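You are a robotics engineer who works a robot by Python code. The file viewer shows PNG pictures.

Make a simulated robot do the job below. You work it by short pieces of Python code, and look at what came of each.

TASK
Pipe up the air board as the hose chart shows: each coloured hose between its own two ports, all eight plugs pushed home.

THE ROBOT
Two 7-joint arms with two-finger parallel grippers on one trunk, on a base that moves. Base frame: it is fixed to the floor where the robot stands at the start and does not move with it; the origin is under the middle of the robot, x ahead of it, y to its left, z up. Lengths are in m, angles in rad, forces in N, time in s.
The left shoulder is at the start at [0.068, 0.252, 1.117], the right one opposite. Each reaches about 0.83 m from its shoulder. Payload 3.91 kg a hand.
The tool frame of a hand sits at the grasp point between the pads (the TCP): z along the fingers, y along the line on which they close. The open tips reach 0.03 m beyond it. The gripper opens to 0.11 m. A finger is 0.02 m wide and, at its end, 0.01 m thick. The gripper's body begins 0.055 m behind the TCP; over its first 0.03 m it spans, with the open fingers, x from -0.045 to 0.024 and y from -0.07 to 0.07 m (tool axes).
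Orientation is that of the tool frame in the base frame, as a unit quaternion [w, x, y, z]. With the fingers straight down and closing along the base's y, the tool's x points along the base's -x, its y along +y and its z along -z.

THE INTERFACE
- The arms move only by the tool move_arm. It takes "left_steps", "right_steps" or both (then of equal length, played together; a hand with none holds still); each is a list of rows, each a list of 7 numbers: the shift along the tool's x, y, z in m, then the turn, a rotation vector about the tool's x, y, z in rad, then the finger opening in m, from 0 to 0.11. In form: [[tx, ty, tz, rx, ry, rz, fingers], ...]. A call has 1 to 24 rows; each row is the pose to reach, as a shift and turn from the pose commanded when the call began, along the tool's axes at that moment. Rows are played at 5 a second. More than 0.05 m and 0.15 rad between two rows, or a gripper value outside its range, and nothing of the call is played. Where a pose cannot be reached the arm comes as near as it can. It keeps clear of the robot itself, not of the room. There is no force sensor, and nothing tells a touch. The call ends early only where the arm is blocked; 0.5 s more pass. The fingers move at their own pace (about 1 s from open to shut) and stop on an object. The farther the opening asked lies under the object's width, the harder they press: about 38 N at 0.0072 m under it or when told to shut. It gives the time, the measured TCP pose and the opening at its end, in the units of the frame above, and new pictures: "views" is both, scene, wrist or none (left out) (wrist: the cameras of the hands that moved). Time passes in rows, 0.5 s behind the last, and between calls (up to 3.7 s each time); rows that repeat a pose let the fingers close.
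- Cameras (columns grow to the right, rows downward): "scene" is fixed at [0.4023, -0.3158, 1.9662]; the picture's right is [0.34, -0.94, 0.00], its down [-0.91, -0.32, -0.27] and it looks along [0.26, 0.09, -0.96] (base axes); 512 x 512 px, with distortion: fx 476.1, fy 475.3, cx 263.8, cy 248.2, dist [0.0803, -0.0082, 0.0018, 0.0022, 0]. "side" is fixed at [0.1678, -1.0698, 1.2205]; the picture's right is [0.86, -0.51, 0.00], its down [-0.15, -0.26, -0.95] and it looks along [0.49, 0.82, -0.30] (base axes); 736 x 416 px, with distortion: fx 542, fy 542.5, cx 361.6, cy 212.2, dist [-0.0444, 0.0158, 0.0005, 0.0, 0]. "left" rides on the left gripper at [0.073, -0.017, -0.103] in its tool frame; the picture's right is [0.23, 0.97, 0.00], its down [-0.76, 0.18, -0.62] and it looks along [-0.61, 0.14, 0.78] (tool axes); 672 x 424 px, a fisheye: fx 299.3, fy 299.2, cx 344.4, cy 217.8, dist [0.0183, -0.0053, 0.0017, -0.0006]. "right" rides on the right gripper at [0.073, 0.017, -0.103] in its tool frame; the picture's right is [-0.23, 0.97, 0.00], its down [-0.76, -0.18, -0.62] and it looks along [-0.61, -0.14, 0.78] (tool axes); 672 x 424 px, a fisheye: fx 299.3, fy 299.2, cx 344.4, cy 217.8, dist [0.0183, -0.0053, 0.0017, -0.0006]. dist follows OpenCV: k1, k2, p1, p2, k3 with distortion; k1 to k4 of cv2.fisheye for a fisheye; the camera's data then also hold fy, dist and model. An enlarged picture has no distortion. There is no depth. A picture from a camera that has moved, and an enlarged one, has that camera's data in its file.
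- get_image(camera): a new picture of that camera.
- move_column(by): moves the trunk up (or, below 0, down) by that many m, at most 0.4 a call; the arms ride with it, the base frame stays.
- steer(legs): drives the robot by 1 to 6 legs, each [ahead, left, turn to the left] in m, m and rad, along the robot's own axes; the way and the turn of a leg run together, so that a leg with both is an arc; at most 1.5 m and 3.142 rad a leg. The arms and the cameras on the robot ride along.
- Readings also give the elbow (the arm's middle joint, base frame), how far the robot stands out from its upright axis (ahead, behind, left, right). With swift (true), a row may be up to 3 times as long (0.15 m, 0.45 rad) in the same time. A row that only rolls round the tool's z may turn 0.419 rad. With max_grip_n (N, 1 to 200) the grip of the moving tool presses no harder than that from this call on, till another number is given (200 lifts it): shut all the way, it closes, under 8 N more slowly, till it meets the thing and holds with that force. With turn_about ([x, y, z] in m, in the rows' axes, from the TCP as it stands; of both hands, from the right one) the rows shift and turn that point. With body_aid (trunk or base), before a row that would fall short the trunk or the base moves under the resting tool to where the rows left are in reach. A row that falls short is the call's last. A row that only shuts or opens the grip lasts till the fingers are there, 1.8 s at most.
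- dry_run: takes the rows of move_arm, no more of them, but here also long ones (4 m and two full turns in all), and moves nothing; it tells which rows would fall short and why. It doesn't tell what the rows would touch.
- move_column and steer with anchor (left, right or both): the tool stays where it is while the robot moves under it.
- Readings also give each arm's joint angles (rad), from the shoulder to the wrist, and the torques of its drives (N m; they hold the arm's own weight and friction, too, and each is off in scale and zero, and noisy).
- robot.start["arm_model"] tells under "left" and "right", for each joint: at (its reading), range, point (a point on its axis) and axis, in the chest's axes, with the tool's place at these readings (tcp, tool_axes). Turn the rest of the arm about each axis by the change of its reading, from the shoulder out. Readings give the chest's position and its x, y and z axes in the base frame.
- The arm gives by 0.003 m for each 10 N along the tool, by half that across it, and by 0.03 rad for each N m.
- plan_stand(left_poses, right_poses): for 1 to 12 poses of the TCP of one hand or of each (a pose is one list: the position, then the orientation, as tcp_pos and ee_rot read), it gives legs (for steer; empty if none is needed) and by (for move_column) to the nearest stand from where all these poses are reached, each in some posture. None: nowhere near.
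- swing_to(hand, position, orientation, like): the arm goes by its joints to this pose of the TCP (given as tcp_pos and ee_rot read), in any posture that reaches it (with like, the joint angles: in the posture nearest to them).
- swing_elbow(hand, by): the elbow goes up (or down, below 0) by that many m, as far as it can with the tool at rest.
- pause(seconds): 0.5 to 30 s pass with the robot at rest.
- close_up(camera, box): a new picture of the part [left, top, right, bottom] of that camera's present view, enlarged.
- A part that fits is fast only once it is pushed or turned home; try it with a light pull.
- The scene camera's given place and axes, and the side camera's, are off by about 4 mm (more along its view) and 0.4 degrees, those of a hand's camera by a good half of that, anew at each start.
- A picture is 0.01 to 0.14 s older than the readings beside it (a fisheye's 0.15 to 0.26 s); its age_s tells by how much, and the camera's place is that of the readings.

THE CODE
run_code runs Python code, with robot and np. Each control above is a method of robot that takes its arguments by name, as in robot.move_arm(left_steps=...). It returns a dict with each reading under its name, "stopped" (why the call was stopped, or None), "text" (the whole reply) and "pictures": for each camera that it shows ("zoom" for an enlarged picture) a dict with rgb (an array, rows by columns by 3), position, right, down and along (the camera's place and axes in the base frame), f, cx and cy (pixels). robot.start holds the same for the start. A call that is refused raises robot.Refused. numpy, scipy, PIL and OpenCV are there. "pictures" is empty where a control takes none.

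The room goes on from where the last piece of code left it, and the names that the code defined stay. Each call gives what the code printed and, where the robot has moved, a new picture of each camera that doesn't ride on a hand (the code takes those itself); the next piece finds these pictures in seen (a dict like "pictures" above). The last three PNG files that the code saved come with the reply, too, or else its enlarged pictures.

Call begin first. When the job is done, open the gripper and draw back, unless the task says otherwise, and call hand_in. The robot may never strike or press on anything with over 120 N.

Request:
begin()

```text
The code runs in /workdir/runs/start0.
time_s: 0.0
left_tcp_pos: [0.4551, 0.0783, 1.1151]
left_ee_rot: [0.0, 0.0, 1.0, 0.0]
left_grip_width: 0.1101
left_joint angles: [2.29, 0.403, -1.278, 1.717, -1.299, 1.908, -1.749]
left_joint torques: [17.57, 0.11, 7.31, -1.24, -0.04, -0.07, 0.13]
left_elbow: [0.3773, 0.3538, 1.1967]
right_tcp_pos: [0.263, -0.5712, 1.016]
right_ee_rot: [0.0, 0.0, 1.0, 0.0]
right_grip_width: 0.1101
right_joint angles: [2.061, 0.08, 1.281, 2.049, 1.44, 1.831, 0.997]
right_joint torques: [12.5, -1.4, -7.32, 0.16, -0.13, -0.12, -0.1]
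right_elbow: [0.3984, -0.3032, 1.1218]
trunk travel left (down, up): [-0.381, 0.133]
robot x, y, heading: [0.0007, -0.0021, -0.002]
stands out: [0.5, 0.298, 0.425, 0.642]
chest position: [0.0501, -0.0004, 1.1276]
chest axes: [[0.8791, 0.0, -0.4767], [0.0, 1.0, 0.0], [0.4767, 0.0, 0.8791]]
at 0 s; pictures: scene, side
```

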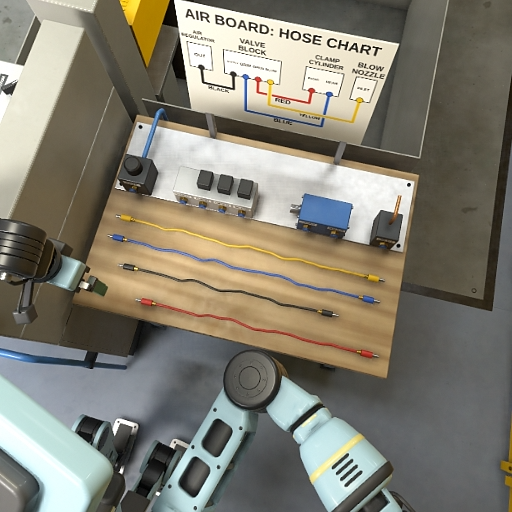

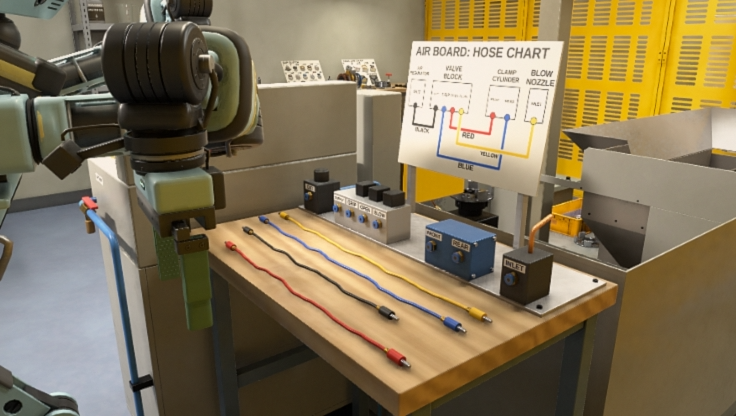

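```python
import cv2
from PIL import Image
print(robot.start.keys())
print(robot.start['arm_model'])
r=robot.close_up(camera='side',box=[390,30,570,200]); Image.fromarray(r['pictures']['zoom']['rgb']).save('a.png'); print(r['text'])
r=robot.close_up(camera='scene',box=[170,0,410,150]); Image.fromarray(r['pictures']['zoom']['rgb']).save('b.png')
r=robot.close_up(camera='side',box=[290,160,570,320]); Image.fromarray(r['pictures']['zoom']['rgb']).save('c.png')
```

```text
dict_keys(['stopped', 'text', 'time_s', 'left_tcp_pos', 'left_ee_rot', 'left_grip_width', 'left_joint angles', 'left_joint torques', 'left_elbow', 'right_tcp_pos', 'right_ee_rot', 'right_grip_width', 'right_joint angles', 'right_joint torques', 'right_elbow', 'trunk travel left (down, up)', 'robot x, y, heading', 'stands out', 'chest position', 'chest axes', 'pictures', 'arm_model'])
{'left': {'at': [2.2897, 0.40265, -1.27828, 1.71793, -1.29835, 1.90712, -1.74899], 'range': [[-1.15192, 2.96706], [-0.40143, 2.56563], [-2.56563, 2.56563], [0.03491, 2.51327], [-2.86234, 2.86234], [-2.00713, 2.00713], [-3.00197, 3.00197]], 'point': [[0.02, 0.182, 0.0], [0.02, 0.252, 0.0], [0.0891, 0.2911, 0.0605], [0.2532, 0.356, 0.2156], [0.2731, 0.2724, 0.272], [0.271, 0.0783, 0.3493], [0.2972, 0.0783, 0.301]], 'axis': [[0.0, -1.0, 0.0], [-0.6586, 0.0, 0.7525], [-0.6923, -0.3918, -0.6059], [0.7156, -0.2652, -0.6462], [0.0101, 0.9289, -0.3701], [0.8652, 0.1775, 0.469], [-0.4766, 0.0001, 0.8791]], 'slides': [False, False, False, False, False, False, False], 'tcp': [0.3616, 0.0783, 0.1823], 'tool_axes': [[-0.8791, -0.0002, -0.4766], [-0.0001, 1.0, -0.0002], [0.4766, -0.0001, -0.8791]]}, 'right': {'at': [2.06106, 0.08011, 1.28142, 2.04902, 1.44042, 1.83068, 0.99641], 'range': [[-1.15192, 2.96706], [-0.40143, 2.56563], [-2.56563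, 2.56563], [0.03491, 2.51327], [-2.86234, 2.86234], [-2.00713, 2.00713], [-3.00197, 3.00197]], 'point': [[0.02, -0.182, 0.0], [0.02, -0.252, 0.0], [0.1078, -0.26, 0.0469], [0.3066, -0.3073, 0.1626], [0.2698, -0.4024, 0.1757], [0.1478, -0.5718, 0.1706], [0.1741, -0.5718, 0.1223]], 'axis': [[0.0, -1.0, 0.0], [0.4708, 0.0, -0.8822], [0.8794, -0.08, 0.4693], [0.4311, -0.2845, -0.8563], [-0.584, -0.8114, -0.0244], [0.738, -0.5433, 0.4002], [0.4768, 0.0001, -0.879]], 'slides': [False, False, False, False, False, False, False], 'tcp': [0.2384, -0.5718, 0.0036], 'tool_axes': [[-0.879, 0.0, -0.4768], [0.0, 1.0, 0.0001], [0.4768, 0.0001, -0.879]]}}
2.42 times; it has an f, cx and cy of its own
at 0 s; pictures: a.png, b.png, c.png
```

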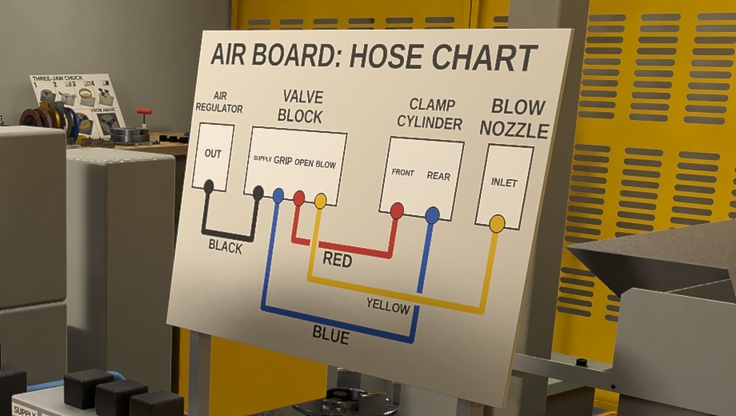

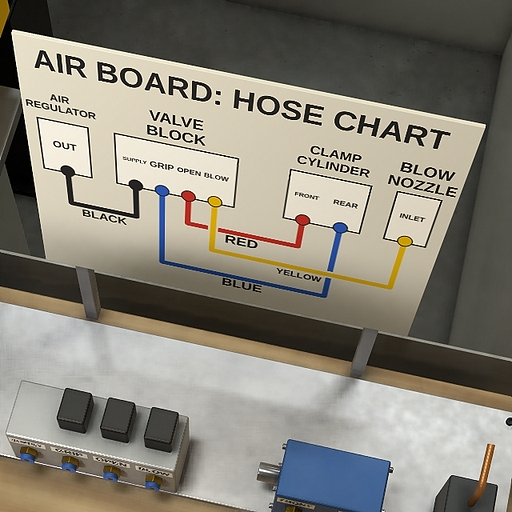

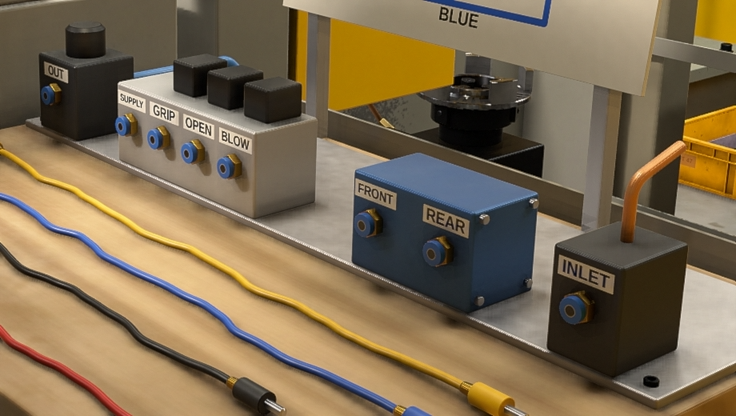

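```python
def cam_info(p):
    return {k:(v if k!='rgb' else v.shape) for k,v in p.items()}
for k,v in robot.start['pictures'].items(): print(k,cam_info(v))
Z={}
def zoom(name,cam,box,save=True):
    r=robot.close_up(camera=cam,box=[int(b) for b in box]); p=r['pictures']['zoom']; Z[name]=p
    if save: Image.fromarray(p['rgb']).save(name+'.png')
    return p
p=zoom('s1','scene',[100,140,270,310]); print(cam_info(p))
p=zoom('s2','scene',[270,180,420,370])
p=zoom('s3','side',[200,160,420,290])
```

```text
scene {'position': array([ 0.4023, -0.3158,  1.9662]), 'right': array([ 0.3353, -0.9421,  0.    ]), 'down': array([-0.906 , -0.3225, -0.2743]), 'along': array([ 0.2584,  0.092 , -0.9616]), 'f': 476.1, 'cx': 263.8, 'cy': 248.2, 'fy': 475.3, 'dist': array([ 0.0803, -0.0082,  0.0018,  0.0022,  0.    ]), 'model': 'radial', 'age_s': 0.029, 'rgb': (512, 512, 3)}
right {'position': array([ 0.1888, -0.5542,  1.1179]), 'right': array([2.251e-01, 9.743e-01, 5.000e-04]), 'down': array([ 0.7622, -0.1764,  0.6228]), 'along': array([ 0.6069, -0.1398, -0.7824]), 'f': 299.3, 'cx': 344.4, 'cy': 217.8, 'fy': 299.2, 'dist': array([ 0.0183, -0.0053,  0.0017, -0.0006]), 'model': 'fisheye', 'age_s': 0.183, 'rgb': (424, 672, 3)}
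left {'position': array([0.3813, 0.0603, 1.2195]), 'right': array([-0.2274,  0.9738, -0.001 ]), 'down': array([0.7608, 0.1783, 0.624 ]), 'along': array([ 0.6078,  0.1411, -0.7815]), 'f': 299.3, 'cx': 344.4, 'cy': 217.8, 'fy': 299.2, 'dist': array([ 0.0183, -0.0053,  0.0017, -0.0006]), 'model': 'fisheye', 'age_s': 0.179, 'rgb': (424, 672, 3)}
side {'position': array([ 0.1678, -1.0698,  1.2205]), 'right': array([ 0.8595, -0.5111,  0.    ]), 'down': array([-0.1536, -0.2583, -0.9538]), 'along': array([ 0.4875,  0.8198, -0.3005]), 'f': 542.0, 'cx': 361.6, 'cy': 212.2, 'fy': 542.5, 'dist': array([-0.0444,  0.0158,  0.0005,  0.    ,  0.    ]), 'model': 'radial', 'age_s': 0.032, 'rgb': (416, 736, 3)}
{'position': array([ 0.4023, -0.3158,  1.9662]), 'right': array([ 0.3353, -0.9421,  0.    ]), 'down': array([-0.906 , -0.3225, -0.2743]), 'along': array([ 0.2584,  0.092 , -0.9616]), 'f': 1435.6, 'cx': 491.7, 'cy': 325.7, 'age_s': 0.029, 'rgb': (512, 512, 3)}
at 0 s; pictures: s1.png, s2.png, s3.png
```

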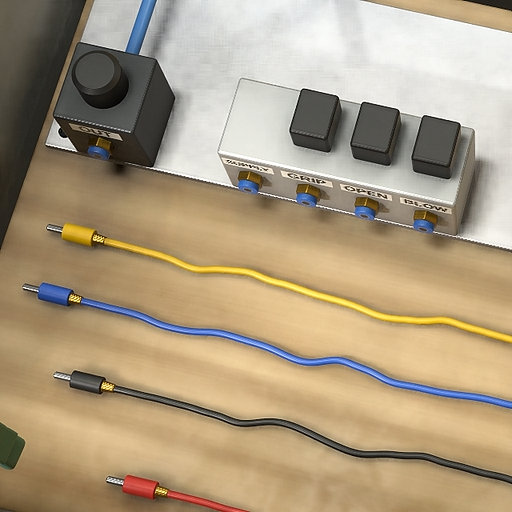

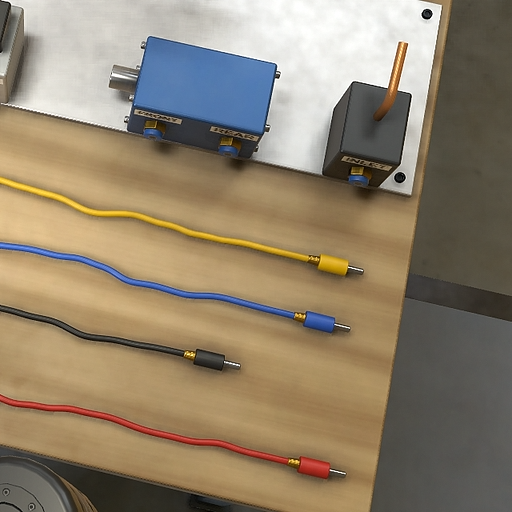

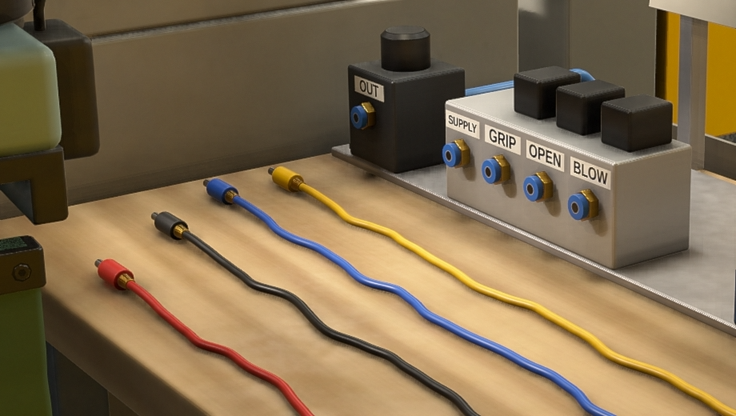

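```python
from scipy.spatial.transform import Rotation as Rot
np.set_printoptions(precision=4,suppress=True,linewidth=150)
def ray(p,uv):
    u,v=uv
    if 'dist' in p and p.get('model')=='fisheye':
        K=np.array([[p['f'],0,p['cx']],[0,p['fy'],p['cy']],[0,0,1.]])
        x,y=cv2.fisheye.undistortPoints(np.array([[[u,v]]],float),K,np.array(p['dist'],float)).ravel()
    elif 'dist' in p:
        K=np.array([[p['f'],0,p['cx']],[0,p['fy'],p['cy']],[0,0,1.]])
        x,y=cv2.undistortPoints(np.array([[[u,v]]],float),K,np.array(p['dist'],float)).ravel()
    else:
        x=(u-p['cx'])/p['f']; y=(v-p['cy'])/p['f']
    d=x*np.array(p['right'])+y*np.array(p['down'])+np.array(p['along'])
    return np.array(p['position'],float),d/np.linalg.norm(d)
def proj(p,X):
    X=np.atleast_2d(X)-p['position']
    c=np.c_[X@p['right'],X@p['down'],X@p['along']]
    if 'dist' in p:
        K=np.array([[p['f'],0,p['cx']],[0,p['fy'],p['cy']],[0,0,1.]])
        if p['model']=='fisheye':
            return cv2.fisheye.projectPoints(c[None],np.zeros(3),np.zeros(3),K,np.array(p['dist'],float))[0].reshape(-1,2)
        return cv2.projectPoints(c,np.zeros(3),np.zeros(3),K,np.array(p['dist'],float))[0].reshape(-1,2)
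    return np.c_[p['cx']+p['f']*c[:,0]/c[:,2],p['cy']+p['f']*c[:,1]/c[:,2]]
def tri(*obs):
    A=np.zeros((3,3));b=np.zeros(3);rs=[ray(p,uv) for p,uv in obs]
    for o,d in rs:
        M=np.eye(3)-np.outer(d,d);A+=M;b+=M@o
    X=np.linalg.solve(A,b)
    return X,[float(round(np.linalg.norm(np.cross(X-o,d)),4)) for o,d in rs]
def onz(p,uv,z):
    o,d=ray(p,uv);return o+d*(z-o[2])/d[2]
zoom('s4','side',[290,160,570,320],False)
zoom('s5','side',[350,280,510,385])
for n,a,b in [('OUT',(98,153),(359,117)),('SUP',(248,186),(450,154)),('GRIP',(306,199),(490,171)),('OPEN',(365,212),(532,188)),('BLOW',(424,225),(577,207)),
  ('Yl',(79,235),(288,180)),('Bl',(55,294),(222,191)),('Kl',(88,383),(171,225)),('Rl',(140,487),(116,273))]:
    print(n,tri((Z['s1'],a),(Z['s3'],b)))
for n,a,b in [('FRONT',(153,135),(362,226)),('REAR',(228,152),(432,254)),('INLET',(358,180),(571,310)),('Kr',(210,360),(254,396))]:
    print(n,tri((Z['s2'],a),(Z['s4'],b)))
```

```text
OUT (array([0.735 , 0.1569, 0.8395]), [0.0016, 0.0016])
SUP (array([0.749 , 0.0261, 0.8407]), [0.0021, 0.0021])
GRIP (array([ 0.755 , -0.0239,  0.84  ]), [0.0019, 0.0019])
OPEN (array([ 0.7605, -0.0746,  0.8404]), [0.002, 0.002])
BLOW (array([ 0.7664, -0.1249,  0.8399]), [0.0019, 0.0019])
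Yl (array([0.6725, 0.1599, 0.7955]), [0.0017, 0.0017])
Bl (array([0.6162, 0.157 , 0.7965]), [0.0021, 0.0021])
Kl (array([0.5541, 0.0983, 0.7973]), [0.0021, 0.0021])
Rl (array([0.4882, 0.0222, 0.7975]), [0.0019, 0.0019])
FRONT (array([ 0.7837, -0.2905,  0.8394]), [0.0012, 0.0012])
REAR (array([ 0.7917, -0.3608,  0.8396]), [0.0006, 0.0006])
INLET (array([ 0.8064, -0.4806,  0.8395]), [0.0, 0.0])
Kr (array([ 0.6114, -0.4059,  0.7964]), [0.0009, 0.0009])
at 0 s; pictures: s5.png
```

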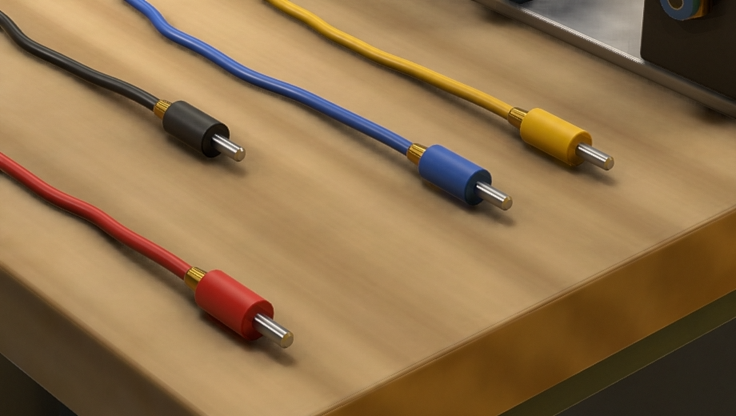

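```python
def snap(cam,name=None):
    p=robot.get_image(camera=cam)['pictures'][cam]
    if name: Z[name]=p; Image.fromarray(p['rgb']).save(name+'.png')
    return p
snap('left','l0'); snap('right','r0')
sc=robot.start['pictures']['scene']
for uv in [(74,303),(387,377),(420,175),(138,116)]: print(onz(sc,uv,0.788))
for n,a,b in [('valve top FR',(456,205),(617,166)),('valve top FL',(218,152),(446,101)),('sol top',(437,138),(638,106)),('knob',(97,72),(405,32)),('reg top FL',(53,107),(349,66))]:
    print(n,tri((Z['s1'],a),(Z['s3'],b)))
zoom('s6','side',[100,100,260,340])
```

```text
[0.4299 0.1908 0.788 ]
[ 0.5182 -0.5829  0.788 ]
[ 1.0496 -0.5262  0.788 ]
[0.9614 0.2532 0.788 ]
valve top FR (array([ 0.7813, -0.1494,  0.8733]), [0.001, 0.001])
valve top FL (array([0.7583, 0.0499, 0.8748]), [0.0016, 0.0016])
sol top (array([ 0.8187, -0.1196,  0.9029]), [0.0019, 0.0019])
knob (array([0.7799, 0.1595, 0.9041]), [0.0021, 0.0021])
reg top FL (array([0.7481, 0.1958, 0.8722]), [0.0041, 0.0041])
at 0 s; pictures: l0.png, r0.png, s6.png
```

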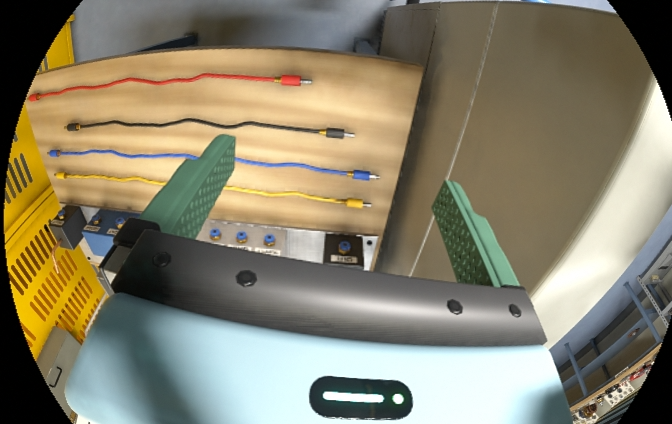

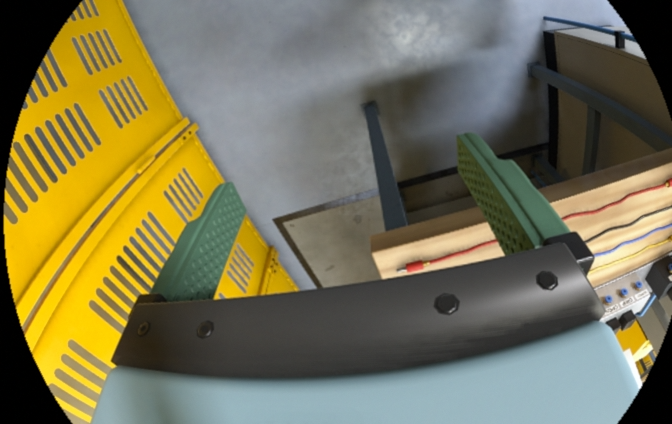

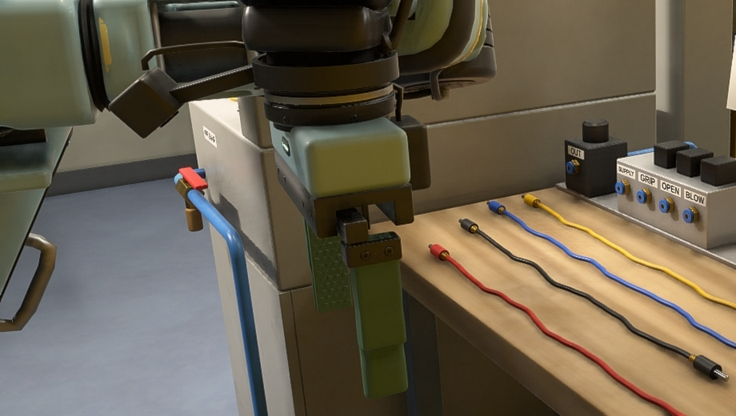

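```python
zoom('s7','scene',[0,0,220,400]); zoom('s8','side',[60,0,420,300])
for c in ['left']: print(cam_info(Z['l0']))
```

```text
{'position': array([0.3813, 0.0603, 1.2195]), 'right': array([-0.2274,  0.9738, -0.001 ]), 'down': array([0.7608, 0.1783, 0.624 ]), 'along': array([ 0.6078,  0.1411, -0.7815]), 'f': 299.3, 'cx': 344.4, 'cy': 217.8, 'fy': 299.2, 'dist': array([ 0.0183, -0.0053,  0.0017, -0.0006]), 'model': 'fisheye', 'age_s': 0.179, 'rgb': (424, 672, 3)}
at 0 s; pictures: s7.png, s8.png
```

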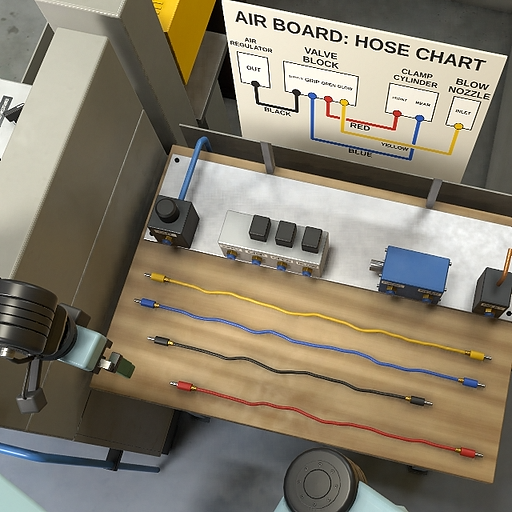

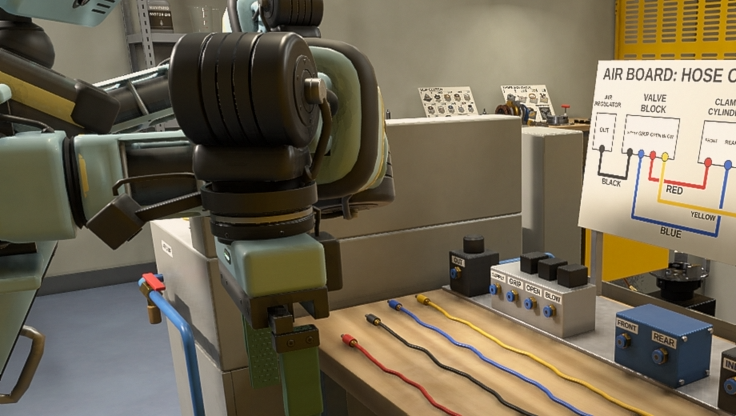

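```python
print(tri((Z['s7'],(102,31)),(Z['s8'],(521,116))))
print(tri((Z['s7'],(221,1)),(Z['s8'],(598,61))))
print(tri((Z['s7'],(241,138)),(Z['s8'],(579,225))))
X,_=tri((Z['s7'],(102,31)),(Z['s8'],(521,116)))
for uv in [(102,31),(0,290),(48,20),(0,170)]: print(onz(Z['s7'],uv,X[2]))
AM=robot.start['arm_model']
def fk_chest(h,q):
    m=AM[h];R=np.eye(3);t=np.zeros(3);pts=[]
    for i in range(7):
        a=np.array(m['axis'][i]);p=np.array(m['point'][i])
        pts.append(R@p+t)
        Ri=Rot.from_rotvec(a/np.linalg.norm(a)*(q[i]-m['at'][i])).as_matrix()
        t=R@(p-Ri@p)+t;R=R@Ri
    return R@np.array(m['tcp'])+t,R@np.array(m['tool_axes']).T,np.array(pts)
S=robot.start
def fk(h,q,S):
    C=np.array(S['chest axes']).T;c=np.array(S['chest position'])
    p,R,pts=fk_chest(h,q);return C@p+c,C@R,pts@C.T+c
for h in ['left','right']: print(fk(h,S[h+'_joint angles'],S))
```

```text
(array([0.9636, 0.2958, 1.1131]), [0.0017, 0.0017])
(array([0.9979, 0.076 , 1.2223]), [0.0016, 0.0016])
(array([0.9585, 0.0738, 0.9227]), [0.0013, 0.0013])
[0.9652 0.2953 1.1131]
[0.5058 0.2395 1.1131]
[0.955  0.3895 1.1131]
[0.6796 0.3322 1.1131]
(array([0.4552, 0.0782, 1.1158]), array([[-1.    , -0.0015,  0.0005],
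       [-0.0015,  1.    ,  0.0002],
       [-0.0005,  0.0002, -1.    ]]), array([[0.0677, 0.1816, 1.1181],
       [0.0677, 0.2516, 1.1181],
       [0.1572, 0.2907, 1.1383],
       [0.3754, 0.3557, 1.1965],
       [0.4199, 0.2722, 1.2367],
       [0.4551, 0.0782, 1.3058],
       [0.4551, 0.0782, 1.2508]]))
(array([ 0.2614, -0.5721,  1.0172]), array([[-1.    ,  0.0006, -0.0001],
       [ 0.0006,  1.    ,  0.0002],
       [ 0.0001,  0.0002, -1.    ]]), array([[ 0.0677, -0.1824,  1.1181],
       [ 0.0677, -0.2524,  1.1181],
       [ 0.1672, -0.2604,  1.1174],
       [ 0.3972, -0.3077,  1.1244],
       [ 0.3711, -0.4028,  1.1535],
       [ 0.2614, -0.5721,  1.2072],
       [ 0.2615, -0.5721,  1.1522]]))
at 0 s; pictures: none, as the robot has not moved
```

```python
for uv in [(100,5),(190,125),(275,260),(372,105),(275,218)]: print(uv,onz(Z['r0'],uv,0))
for uv in [(500,475),(492,310),(405,290),(330,372)]: print(uv,onz(sc,uv,0))
A=0.112
U=np.array([np.cos(A),np.sin(A),0]);V=np.array([-np.sin(A),np.cos(A),0]);W=np.array([0,0,1.])
B=np.c_[U,V,W]
def b2w(p): return B@np.array(p,float)
def w2b(p): return B.T@np.array(p,float)
def Rtool(yaw,tilt):
    # plug direction yaw (world), fingers tilted forward by tilt
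    f=np.array([np.cos(yaw),np.sin(yaw),0]);l=np.array([-np.sin(yaw),np.cos(yaw),0])
    z=np.sin(tilt)*f-np.cos(tilt)*W; x=np.cross(l,z)
    return np.c_[x,l,z]
def quat(R):
    q=Rot.from_matrix(R).as_quat();return [float(q[3]),float(q[0]),float(q[1]),float(q[2])]
def q2R(q): return Rot.from_quat([q[1],q[2],q[3],q[0]]).as_matrix()
T=np.radians(15)
def pose(b,yaw): return list(map(float,b2w(b)))+quat(Rtool(A+yaw,T))
L=[pose([0.686,0.08,0.82],np.pi/2),pose([0.487,-0.04,0.82],np.pi/2),pose([0.73,0.074,0.865],0),pose([0.73,-0.21,0.865],0),pose([0.56,-0.465,0.82],-np.pi/2)]
Rr=[pose([0.686,-0.565,0.82],-np.pi/2),pose([0.487,-0.575,0.82],-np.pi/2),pose([0.73,-0.376,0.865],0),pose([0.73,-0.568,0.865],0)]
print(robot.plan_stand(left_poses=L,right_poses=Rr)['text'])
print(robot.plan_stand(left_poses=L[:4])['text'])
print(robot.plan_stand(right_poses=L[:4])['text'])
zoom('s9','scene',[0,260,260,512])
```

```text
(100, 5) [-0.2568 -1.479   0.    ]
(190, 125) [ 0.4206 -1.2765  0.    ]
(275, 260) [ 1.2598 -1.1943  0.    ]
(372, 105) [ 0.5439 -0.5277  0.    ]
(275, 218) [ 0.9811 -1.0827  0.    ]
(500, 475) [ 0.4066 -1.2302  0.    ]
(492, 310) [ 0.9955 -1.0868  0.    ]
(405, 290) [ 0.9571 -0.7403  0.    ]
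(330, 372) [ 0.5369 -0.5462  0.    ]
legs: [[0.15, -0.225, 0.0]]
by: -0.2
legs: [[0.15, -0.225, 0.0]]
by: 0.0
legs: [[0.0, 0.0, 1.047]]
by: 0.0
at 0 s; pictures: scene, side, s9.png
```

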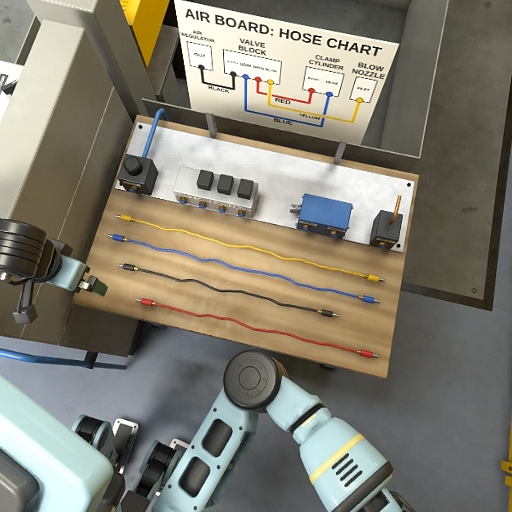

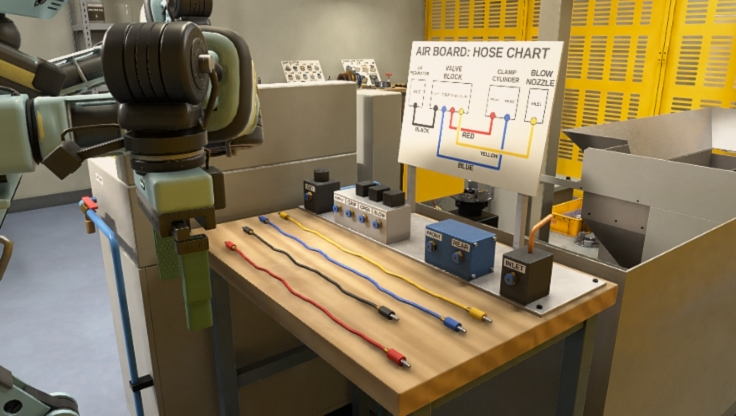

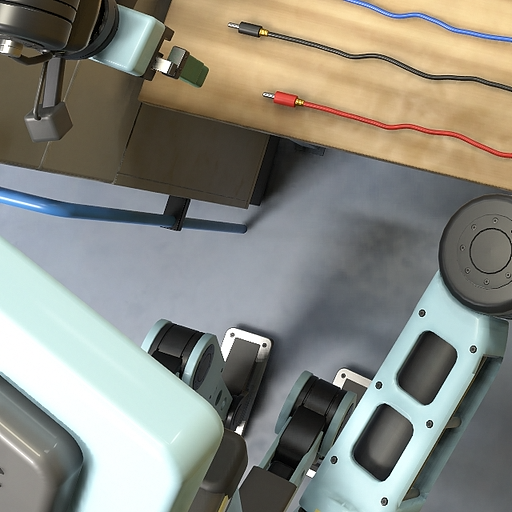

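```python
from scipy.optimize import least_squares
def fakeS(bu,bv,hd=A,dz=0):
    Rb=Rot.from_euler('z',hd).as_matrix()
    C=Rb@np.array(robot.start['chest axes']).T
    return {'chest axes':C.T,'chest position':b2w([bu,bv,0])+Rb@np.array(robot.start['chest position'])+[0,0,dz]}
def ik(h,p,R,S,q0,w=0.003):
    rg=np.array(AM[h]['range']);mid=rg.mean(1);half=(rg[:,1]-rg[:,0])/2
    def f(q):
        pp,RR,_=fk(h,q,S)
        return np.r_[pp-p,0.2*Rot.from_matrix(RR@R.T).as_rotvec(),w*((q-mid)/half)**3]
    s=least_squares(f,np.clip(q0,rg[:,0]+1e-3,rg[:,1]-1e-3),bounds=(rg[:,0],rg[:,1]))
    q=s.x;return q,np.linalg.norm(s.fun[:6]),np.minimum(q-rg[:,0],rg[:,1]-q).min(),fk(h,q,S)[2][3]
for bu,bv in [(0.11,-0.30),(0.15,-0.30)]:
  Sf=fakeS(bu,bv);print(bu,bv)
  for h,PP in [('left',L),('right',Rr)]:
    for P in PP:
        q,e,m,el=ik(h,np.array(P[:3]),q2R(P[3:]),Sf,robot.start[h+'_joint angles'])
        print(h,w2b(P[:3]),np.round(q,2),round(e,4),round(m,2),w2b(el))
```

```text
0.11 -0.3
left [0.686 0.08  0.82 ] [ 1.95  0.82 -1.73  1.41 -1.83  1.46 -0.93] 0.0 0.54 [0.4246 0.1742 1.0837]
left [ 0.487 -0.04   0.82 ] [ 1.97  0.91 -1.87  2.24 -1.9   1.58 -0.18] 0.0 0.27 [0.4037 0.1959 1.0877]
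left [0.73  0.074 0.865] [ 1.94  0.92 -1.58  1.43 -1.77  1.22 -2.59] 0.0 0.41 [0.4011 0.1984 1.0887]
left [ 0.73  -0.21   0.865] [ 2.02  0.34 -1.71  1.38 -1.82  1.28 -2.05] 0.0 0.73 [0.5005 0.0356 1.0983]
left [ 0.56  -0.465  0.82 ] [ 2.13 -0.16 -2.    1.45 -1.57  0.87 -3.  ] 0.0251 0.0 [ 0.5019 -0.1291  1.1258]
right [ 0.686 -0.565  0.82 ] [ 2.44 -0.4   2.57  1.78  1.84  0.56  3.  ] 0.1023 0.0 [ 0.4781 -0.4373  1.2085]
right [ 0.487 -0.575  0.82 ] [ 2.57 -0.4   2.57  2.25  1.71  0.7   3.  ] 0.0784 0.0 [ 0.4644 -0.4373  1.2453]
right [ 0.73  -0.376  0.865] [ 2.23 -0.4   2.57  0.67  0.83  1.17  3.  ] 0.0825 0.0 [ 0.4904 -0.4373  1.1422]
right [ 0.73  -0.568  0.865] [ 2.51 -0.4   2.57  1.5   1.21  0.69  2.3 ] 0.0015 0.0 [ 0.4706 -0.4373  1.2303]
0.15 -0.3
left [0.686 0.08  0.82 ] [ 1.94  0.92 -1.73  1.6  -1.86  1.49 -0.84] 0.0 0.52 [0.44   0.1988 1.0845]
left [ 0.487 -0.04   0.82 ] [ 1.95  0.94 -1.89  2.38 -1.94  1.6  -0.08] 0.0001 0.14 [0.4337 0.2042 1.0833]
left [0.73  0.074 0.865] [ 1.91  1.03 -1.56  1.63 -1.81  1.24 -2.51] 0.0 0.5 [0.4124 0.2215 1.0878]
left [ 0.73  -0.21   0.865] [ 2.03  0.41 -1.72  1.57 -1.86  1.3  -1.92] 0.0 0.7 [0.5345 0.0567 1.1013]
left [ 0.56  -0.465  0.82 ] [ 2.1  -0.16 -1.96  1.51 -1.58  0.91 -3.  ] 0.009 0.0 [ 0.5424 -0.1276  1.1188]
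right [ 0.686 -0.565  0.82 ] [ 2.47 -0.4   2.57  1.88  1.81  0.61  3.  ] 0.0968 0.0 [ 0.515  -0.4373  1.218 ]
right [ 0.487 -0.575  0.82 ] [ 2.58 -0.4   2.57  2.36  1.79  0.72  2.89] 0.0784 0.0 [ 0.5032 -0.4373  1.248 ]
right [ 0.73  -0.376  0.865] [ 2.23 -0.4   2.57  0.7   0.84  1.26  3.  ] 0.1095 0.0 [ 0.5304 -0.4373  1.1432]
right [ 0.73  -0.568  0.865] [ 2.56 -0.4   2.57  1.64  1.33  0.73  2.13] 0.0171 0.0 [ 0.5056 -0.4373  1.2426]
at 0 s; pictures: none, as the robot has not moved
```

```python
def flip(q):
    q=np.array(q,float);q[4]-=np.pi*np.sign(q[4]);q[5]*=-1;q[6]-=np.pi*np.sign(q[6]);return q
seeds={'left':np.array([1.5,0.3,-0.8,1.5,1.9,-1.4,0.3]),'right':np.array([1.5,0.3,0.8,1.5,-1.9,-1.4,-0.3])}
for bu,bv,dz in [(0.11,-0.30,0),(0.13,-0.33,0.08)]:
  Sf=fakeS(bu,bv,dz=dz);print(bu,bv)
  for h,PP in [('left',L),('right',Rr)]:
    for P in PP:
        q,e,m,el=ik(h,np.array(P[:3]),q2R(P[3:]),Sf,seeds[h])
        print(h,w2b(P[:3]),np.round(q,2),round(e,4),round(m,2),w2b(el))
```

```text
0.11 -0.3
left [0.686 0.08  0.82 ] [ 1.86  0.82 -1.59  1.41  1.24 -1.53  2.19] 0.0 0.48 [0.4205 0.1753 1.0661]
left [ 0.487 -0.04   0.82 ] [ 1.78  0.93 -1.65  2.24  1.18 -1.69  2.92] 0.0001 0.09 [0.3914 0.2002 1.0532]
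left [0.73  0.074 0.865] [ 1.8   0.91 -1.37  1.43  1.28 -1.31  0.53] 0.0 0.7 [0.398  0.1969 1.0637]
left [ 0.73  -0.21   0.865] [ 1.92  0.35 -1.56  1.37  1.22 -1.37  1.06] 0.0 0.63 [0.4975 0.0373 1.0723]
left [ 0.56  -0.465  0.82 ] [ 1.77 -0.11 -1.56  1.32  1.31 -1.28 -0.14] 0.0 0.29 [ 0.4908 -0.1155  1.0224]
right [ 0.686 -0.565  0.82 ] [ 1.17 -0.23  0.18  1.43 -0.62 -2.01  1.29] 0.0001 0.0 [ 0.404  -0.4813  0.8828]
right [ 0.487 -0.575  0.82 ] [ 0.58 -0.4   0.11  2.27 -0.82 -2.01  0.98] 0.0261 0.0 [ 0.2336 -0.4254  0.8141]
right [ 0.73  -0.376  0.865] [ 1.93  0.31 -1.57  1.35  1.22 -1.38  1.07] 0.0 0.63 [ 0.5006 -0.6254  1.0726]
right [ 0.73  -0.568  0.865] [ 1.86  0.75 -1.46  1.51  1.24 -1.34  0.78] 0.0 0.67 [ 0.4371 -0.7565  1.0662]
0.13 -0.33
left [0.686 0.08  0.82 ] [ 1.6   0.85 -1.43  1.35  1.09 -1.44  2.14] 0.0 0.57 [0.4163 0.1515 1.0931]
left [ 0.487 -0.04   0.82 ] [ 1.27  0.98 -1.33  2.18  0.87 -1.7   2.75] 0.0001 0.25 [0.3488 0.1823 1.0535]
left [0.73  0.074 0.865] [ 1.57  0.94 -1.26  1.4   1.19 -1.19  0.46] 0.0 0.82 [0.3937 0.1745 1.1015]
left [ 0.73  -0.21   0.865] [ 1.73  0.43 -1.52  1.43  1.05 -1.31  1.06] 0.0 0.7 [0.4958 0.0326 1.0955]
left [ 0.56  -0.465  0.82 ] [ 1.57 -0.03 -1.56  1.38  1.11 -1.24 -0.16] 0.0 0.37 [ 0.4888 -0.1174  1.0387]
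right [ 0.686 -0.565  0.82 ] [ 1.67  0.54 -1.55  1.39  1.1  -1.54  2.48] 0.0 0.47 [ 0.476  -0.7275  1.0835]
right [ 0.487 -0.575  0.82 ] [ 0.43 -0.31 -0.    2.17 -0.64 -2.01  1.25] 0.0001 0.0 [ 0.2077 -0.4815  0.8797]
right [ 0.73  -0.376  0.865] [ 1.75  0.23 -1.54  1.3   1.05 -1.33  1.12] 0.0 0.63 [ 0.5121 -0.6301  1.0955]
right [ 0.73  -0.568  0.865] [ 1.67  0.69 -1.43  1.52  1.07 -1.27  0.87] 0.0 0.74 [ 0.4537 -0.7714  1.0963]
at 0 s; pictures: none, as the robot has not moved
```

```python
nat=np.array([1.9,0.6,-1.55,1.6,-1.8,1.4,-2.0])
for bu,bv,dz in [(0.12,-0.42,0)]:
  Sf=fakeS(bu,bv,dz=dz);print(bu,bv)
  for h,PP in [('left',L),('right',Rr)]:
    for P in PP:
        q,e,m,el=ik(h,np.array(P[:3]),q2R(P[3:]),Sf,nat)
        print(h,w2b(P[:3]),np.round(q,2),round(e,4),round(m,2),w2b(el))
pt=np.array([0.42,-0.25,1.05]);Rt=Rtool(-0.3,T)
qt,e,m,el=ik('right',pt,Rt,robot.start,nat);print(qt,e,m,el)
q0=np.array(robot.start['right_joint angles'])
for s in np.linspace(0,1,9):
    p,R,pts=fk('right',q0+(qt-q0)*s,robot.start);print(round(s,2),p,pts[3],pts[5])
```

```text
0.12 -0.42
left [0.686 0.08  0.82 ] [ 1.89  0.98 -1.64  1.28 -1.86  1.41 -1.21] 0.0 0.59 [0.3928 0.0924 1.0782]
left [ 0.487 -0.04   0.82 ] [ 1.73  1.3  -1.6   2.25 -2.01  1.58 -0.57] 0.0 0.26 [0.2989 0.1441 1.0777]
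left [0.73  0.074 0.865] [ 1.89  1.05 -1.51  1.25 -1.68  1.2  -2.93] 0.0001 0.08 [0.3759 0.1058 1.0858]
left [ 0.73  -0.21   0.865] [ 1.99  0.65 -1.67  1.55 -1.84  1.27 -2.19] 0.0 0.74 [0.4692 0.0101 1.0941]
left [ 0.56  -0.465  0.82 ] [ 2.28  0.1  -2.17  1.8  -1.57  0.71 -3.  ] 0.0161 0.0 [ 0.5172 -0.1594  1.1733]
right [ 0.686 -0.565  0.82 ] [ 2.02  0.33 -1.85  1.36 -1.69  1.5  -0.51] 0.0 0.51 [ 0.5109 -0.7534  1.094 ]
right [ 0.487 -0.575  0.82 ] [ 2.06  0.53 -1.95  2.17 -1.78  1.52  0.1 ] 0.0 0.34 [ 0.4883 -0.8177  1.104 ]
right [ 0.73  -0.376  0.865] [ 2.01 -0.02 -1.71  1.08 -1.8   1.31 -1.98] 0.0 0.38 [ 0.5188 -0.6347  1.0937]
right [ 0.73  -0.568  0.865] [ 2.01  0.51 -1.7   1.5  -1.84  1.28 -2.09] 0.0 0.73 [ 0.4926 -0.8075  1.0972]
[ 2.3882  1.0086 -1.5242  2.264  -1.4982  1.7007 -1.5946] 3.9811873928258145e-05 0.24924292745667875 [ 0.2596 -0.518   1.1834]
0.0 [ 0.2614 -0.5721  1.0172] [ 0.3972 -0.3077  1.1244] [ 0.2614 -0.5721  1.2072]
0.12 [ 0.165  -0.559   1.1293] [ 0.3886 -0.3409  1.1469] [ 0.2186 -0.5398  1.3106]
0.25 [ 0.0933 -0.4847  1.2232] [ 0.3766 -0.3703  1.1664] [ 0.1887 -0.4762  1.3872]
0.38 [ 0.0688 -0.3724  1.2803] [ 0.3622 -0.3969  1.1818] [ 0.181  -0.3968  1.4317]
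0.5 [ 0.0996 -0.2579  1.2922] [ 0.346  -0.4217  1.1923] [ 0.1984 -0.3184  1.4428]
0.62 [ 0.1754 -0.1763  1.2622] [ 0.3283 -0.4458  1.1976] [ 0.2371 -0.256   1.4232]
0.75 [ 0.2717 -0.1491  1.2022] [ 0.3084 -0.47    1.1977] [ 0.2876 -0.2201  1.3777]
0.88 [ 0.3605 -0.1786  1.1271] [ 0.2858 -0.4942  1.1929] [ 0.3373 -0.2143  1.3123]
1.0 [ 0.42 -0.25  1.05] [ 0.2596 -0.518   1.1834] [ 0.3732 -0.2355  1.2336]
at 0 s; pictures: none, as the robot has not moved
```

```python
ST={'s':robot.start}
def upd(r):
    s=dict(ST['s']);s.update({k:v for k,v in r.items() if k not in('pictures',)});ST['s']=s
    if r.get('stopped'): print('STOPPED',r['stopped'])
    return r
pt=np.array([0.43,-0.40,1.06]);Rt=Rtool(-0.3,T)
qt,e,m,el=ik('right',pt,Rt,robot.start,nat);print(qt,e,m,el)
try:
    r=upd(robot.swing_to(hand='right',position=list(map(float,pt)),orientation=quat(Rt),like=list(map(float,qt))));print(r['text'])
except robot.Refused as e: print('refused',e)
```

```text
[ 2.1987  1.3677 -1.2967  2.1247 -1.5651  1.7689 -2.1029] 3.835776365743275e-05 0.23823471137515018 [ 0.1612 -0.5725  1.1387]
refused it found no way there; nothing moved
at 0 s; pictures: scene, side
```

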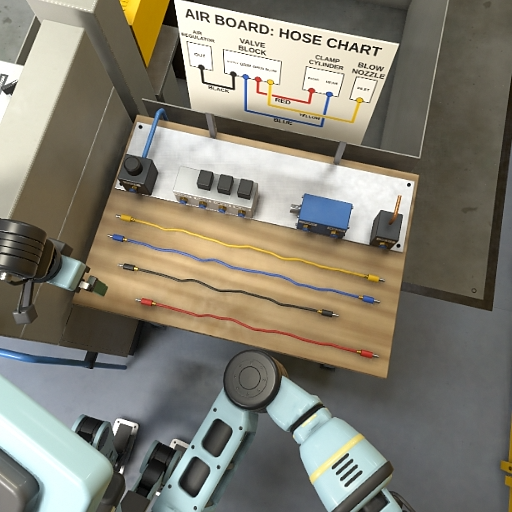

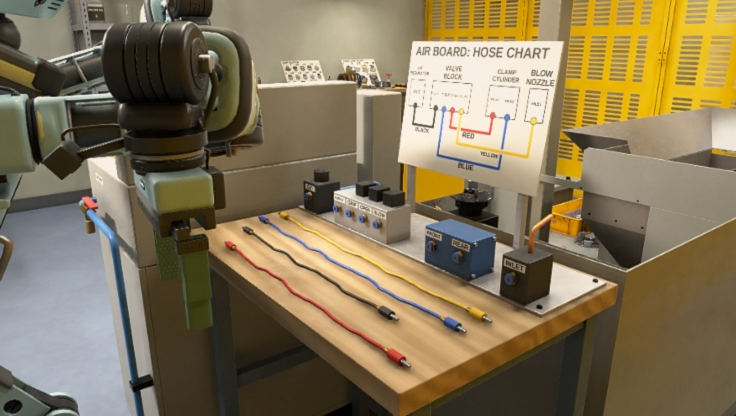

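```python
qa=np.array([2.0,0.3,0.65,1.5,0.7,1.3,0.25]);qm=np.array([1.95,0.5,-0.1,1.3,-0.1,1.0,-0.5]);qb=np.array([2.0,0.7,-0.85,1.5,-0.9,1.3,-1.2])
pt=np.array([0.48,-0.30,1.06]);Rt=Rtool(-0.1,T)
qt,e,m,el=ik('right',pt,Rt,robot.start,nat);print(qt,e,m,el)
way=[q0,qa,qm,qb,qt]
for a,b in zip(way[:-1],way[1:]):
    for s in [0.5,1]:
        p,R,pts=fk('right',a+(b-a)*s,robot.start);print(p,pts[3],pts[5])
def swing_q(h,q):
    p,R,_=fk(h,q,ST['s'])
    r=upd(robot.swing_to(hand=h,position=list(map(float,p)),orientation=quat(R),like=list(map(float,q))))
    print(r[h+'_tcp_pos'],r[h+'_joint angles'],r['time_s']);return r
```

```text
[ 2.3271  1.072  -1.4827  2.0391 -1.5467  1.6697 -2.0779] 2.67228201669721e-05 0.33741617298880544 [ 0.2462 -0.5304  1.1683]
[ 0.2085 -0.6432  1.1576] [ 0.3902 -0.3395  1.1231] [ 0.317  -0.5811  1.3006]
[ 0.2228 -0.6438  1.3511] [ 0.3811 -0.3681  1.1207] [ 0.3925 -0.5592  1.3628]
[ 0.2829 -0.509   1.5019] [ 0.3724 -0.3896  1.1187] [ 0.4426 -0.4957  1.3999]
[ 0.4278 -0.3508  1.5342] [ 0.3626 -0.4094  1.1133] [ 0.5068 -0.4373  1.3847]
[ 0.4799 -0.186   1.4256] [ 0.3513 -0.429   1.1185] [ 0.5196 -0.3629  1.3686]
[ 0.5379 -0.1311  1.2382] [ 0.3374 -0.4496  1.1197] [ 0.5374 -0.3081  1.3074]
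[ 0.5136 -0.1924  1.1311] [ 0.2973 -0.4927  1.1521] [ 0.4838 -0.2901  1.2914]
[ 0.48 -0.3   1.06] [ 0.2462 -0.5304  1.1683] [ 0.4312 -0.2951  1.2436]
at 0 s; pictures: none, as the robot has not moved
```

```python
for q in [qa,qm,qb,qt]:
    try: r=swing_q('right',q)
    except robot.Refused as e: print('refused',e);break
print(r['text'])
```

```text
[0.2232, -0.6432, 1.3518] [2.197, 0.017, 1.107, 1.546, 0.129, 1.122, 0.712] 3.2
[0.3995, -0.3516, 1.5829] [2.044, 0.705, -0.449, 1.285, 0.335, 1.031, -0.766] 6.7
[0.5277, -0.1307, 1.284] [2.007, 0.71, -0.88, 1.501, -0.88, 1.279, -1.216] 9.1
[0.4763, -0.2987, 1.1059] [2.098, 1.049, -1.199, 2.047, -1.616, 1.792, -2.077] 10.9
time_s: 10.9
left_tcp_pos: [0.4552, 0.0785, 1.1151]
left_ee_rot: [0.0, 0.0, 1.0, 0.0]
left_grip_width: 0.1101
left_joint angles: [2.145, 0.4, -1.237, 1.742, -1.386, 1.922, -1.747]
left_joint torques: [18.37, -0.39, 7.32, -0.81, -0.04, -0.07, 0.1]
left_elbow: [0.377, 0.3539, 1.1925]
right_tcp_pos: [0.4763, -0.2987, 1.1059]
right_ee_rot: [0.156, 0.049, 0.987, -0.006]
right_grip_width: 0.1101
right_joint angles: [2.098, 1.049, -1.199, 2.047, -1.616, 1.792, -2.077]
right_joint torques: [12.89, -1.63, 7.28, -0.58, -0.23, -0.19, -0.02]
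right_elbow: [0.2505, -0.5269, 1.1696]
trunk travel left (down, up): [-0.408, 0.107]
robot x, y, heading: [0.0007, -0.0021, -0.002]
stands out: [0.501, 0.288, 0.425, 0.6]
chest position: [0.0444, 0.0007, 1.1546]
chest axes: [[0.899, 0.0, -0.4379], [0.0, 1.0, -0.0001], [0.4379, 0.0001, 0.899]]
at 11 s; pictures: scene, side
```

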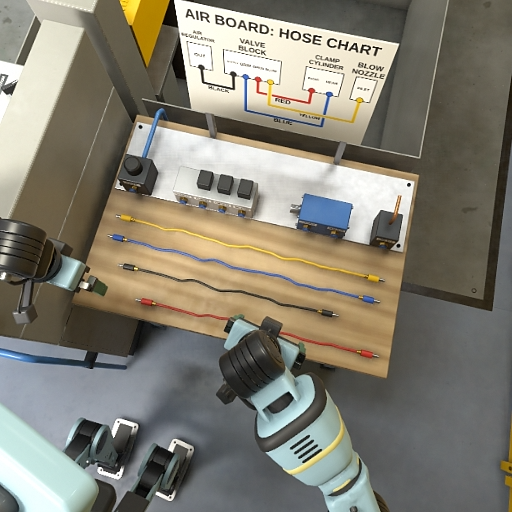

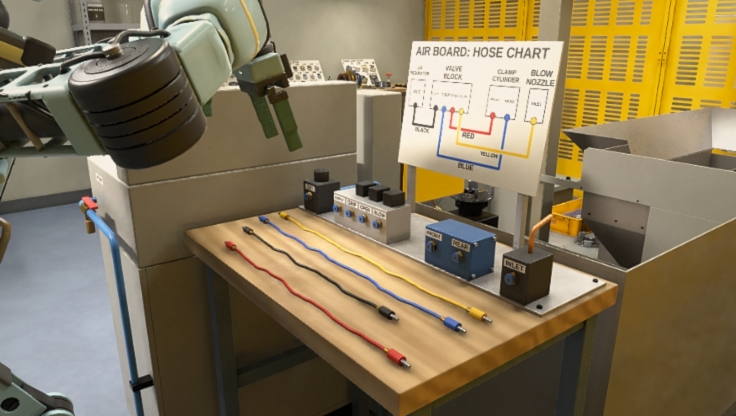

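```python
r=upd(robot.steer(legs=[[0,-0.41,0],[0.16,0,0.114]]));print(r['text'])
```

```text
time_s: 16.5
left_tcp_pos: [0.6038, -0.2554, 1.1149]
left_ee_rot: [0.0, -0.058, 0.998, 0.0]
left_grip_width: 0.1101
left_joint angles: [2.145, 0.4, -1.237, 1.742, -1.386, 1.922, -1.747]
left_joint torques: [18.2, -0.16, 7.44, -0.69, -0.07, -0.1, 0.11]
left_elbow: [0.4934, 0.0097, 1.1903]
right_tcp_pos: [0.6675, -0.6288, 1.1065]
right_ee_rot: [0.153, -0.006, 0.988, 0.003]
right_grip_width: 0.1101
right_joint angles: [2.098, 1.045, -1.199, 2.042, -1.614, 1.798, -2.077]
right_joint torques: [12.5, -2.31, 6.61, -0.41, -0.32, -0.29, -0.04]
right_elbow: [0.4702, -0.8805, 1.1716]
trunk travel left (down, up): [-0.408, 0.106]
robot x, y, heading: [0.1653, -0.3868, 0.113]
stands out: [0.502, 0.288, 0.424, 0.6]
chest position: [0.204, -0.3806, 1.1551]
chest axes: [[0.8934, 0.1024, -0.4374], [-0.1139, 0.9935, 0.0], [0.4345, 0.0498, 0.8993]]
at 16 s; pictures: scene, side
```

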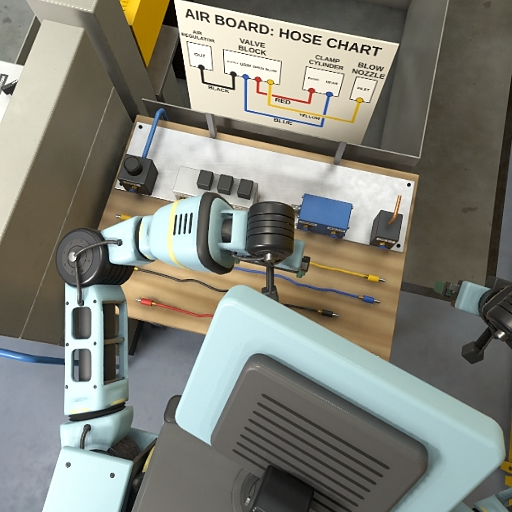

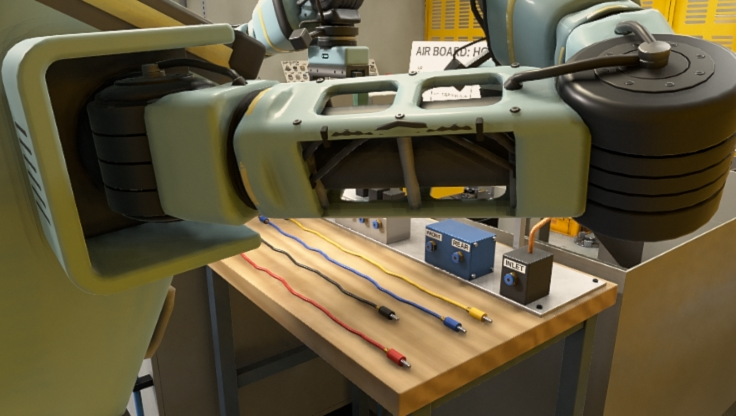

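```python
G={'left':0.11,'right':0.11}
def cur(h):
    s=ST['s'];return np.array(s[h+'_tcp_pos'],float),q2R(s[h+'_ee_rot'])
def mkrows(h,ways,g=None,step=0.03,rstep=0.11):
    p0,R0=cur(h);rows=[];pa,Ra=p0,R0
    g=G[h] if g is None else g
    for pb,Rb in ways:
        pb=np.array(pb,float);rv=Rot.from_matrix(Ra.T@Rb).as_rotvec()
        n=int(max(1,np.ceil(np.linalg.norm(pb-pa)/step),np.ceil(np.linalg.norm(rv)/rstep)))
        for i in range(1,n+1):
            p=pa+(pb-pa)*i/n;R=Ra@Rot.from_rotvec(rv*i/n).as_matrix()
            rows.append((p,R))
        pa,Ra=pb,Rb
    return rows,g
def torows(h,poses,g):
    p0,R0=cur(h)
    return [[*map(float,R0.T@(p-p0)),*map(float,Rot.from_matrix(R0.T@R).as_rotvec()),float(g)] for p,R in poses]
def go(h,p,R=None,g=None,step=0.03,rstep=0.11,via=(),quiet=False,**kw):
    if R is None: R=cur(h)[1]
    poses,g=mkrows(h,list(via)+[(p,R)],g,step,rstep);G[h]=g
    while poses:
        ch,poses=poses[:24],poses[24:]
        r=upd(robot.move_arm(**{h+'_steps':torows(h,ch,g)},**kw))
        if r.get('stopped'): break
    pp,RR=cur(h)
    if not quiet: print(h,'at',w2b(pp),'err',np.round((pp-p)*1000,1),'rot',np.round(Rot.from_matrix(RR@R.T).as_rotvec(),3),'g',r[h+'_grip_width'],'elb',w2b(r[h+'_elbow']),'q',r[h+'_joint angles'])
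    return r
def dry(h,p,R,via=()):
    poses,g=mkrows(h,list(via)+[(p,R)],None,0.1,0.3)
    r=robot.dry_run(**{h+'_steps':torows(h,poses,g)});print(r['text']);return r
def grip(h,g,**kw):
    G[h]=g;r=upd(robot.move_arm(**{h+'_steps':[[0,0,0,0,0,0,float(g)]]},**kw));print('grip',r[h+'_grip_width']);return r
RI=Rtool(A,T)
dry('left',b2w([0.69,-0.21,0.90]),RI)
r=go('left',b2w([0.69,-0.21,0.90]),RI,g=0.045)
print(r.keys(), r['left_ee_rot'])
p=snap('left','l1');print(cam_info(p))
```

```text
every row is in reach
left at [ 0.6929 -0.2101  0.9001] err [2.9 0.3 0.1] rot [-0.001  0.001  0.001] g 0.0449 elb [0.4561 0.0312 1.1098] q [1.878, 0.663, -1.562, 1.672, -1.913, 1.367, -2.103]
dict_keys(['stopped', 'text', 'time_s', 'left_tcp_pos', 'left_ee_rot', 'left_grip_width', 'left_joint angles', 'left_joint torques', 'left_elbow', 'right_tcp_pos', 'right_ee_rot', 'right_grip_width', 'right_joint angles', 'right_joint torques', 'right_elbow', "left joints allow a turn about the tool's z of", 'trunk travel left (down, up)', 'robot x, y, heading', 'stands out', 'chest position', 'chest axes', 'pictures']) [0.13, -0.056, 0.99, 0.007]
{'position': array([ 0.6165, -0.1584,  0.9813]), 'right': array([-0.327 ,  0.9432, -0.0584]), 'down': array([0.5533, 0.2412, 0.7973]), 'along': array([ 0.7661,  0.2284, -0.6008]), 'f': 299.3, 'cx': 344.4, 'cy': 217.8, 'fy': 299.2, 'dist': array([ 0.0183, -0.0053,  0.0017, -0.0006]), 'model': 'fisheye', 'age_s': 0.195, 'rgb': (424, 672, 3)}
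at 19 s; pictures: scene, side, l1.png
```

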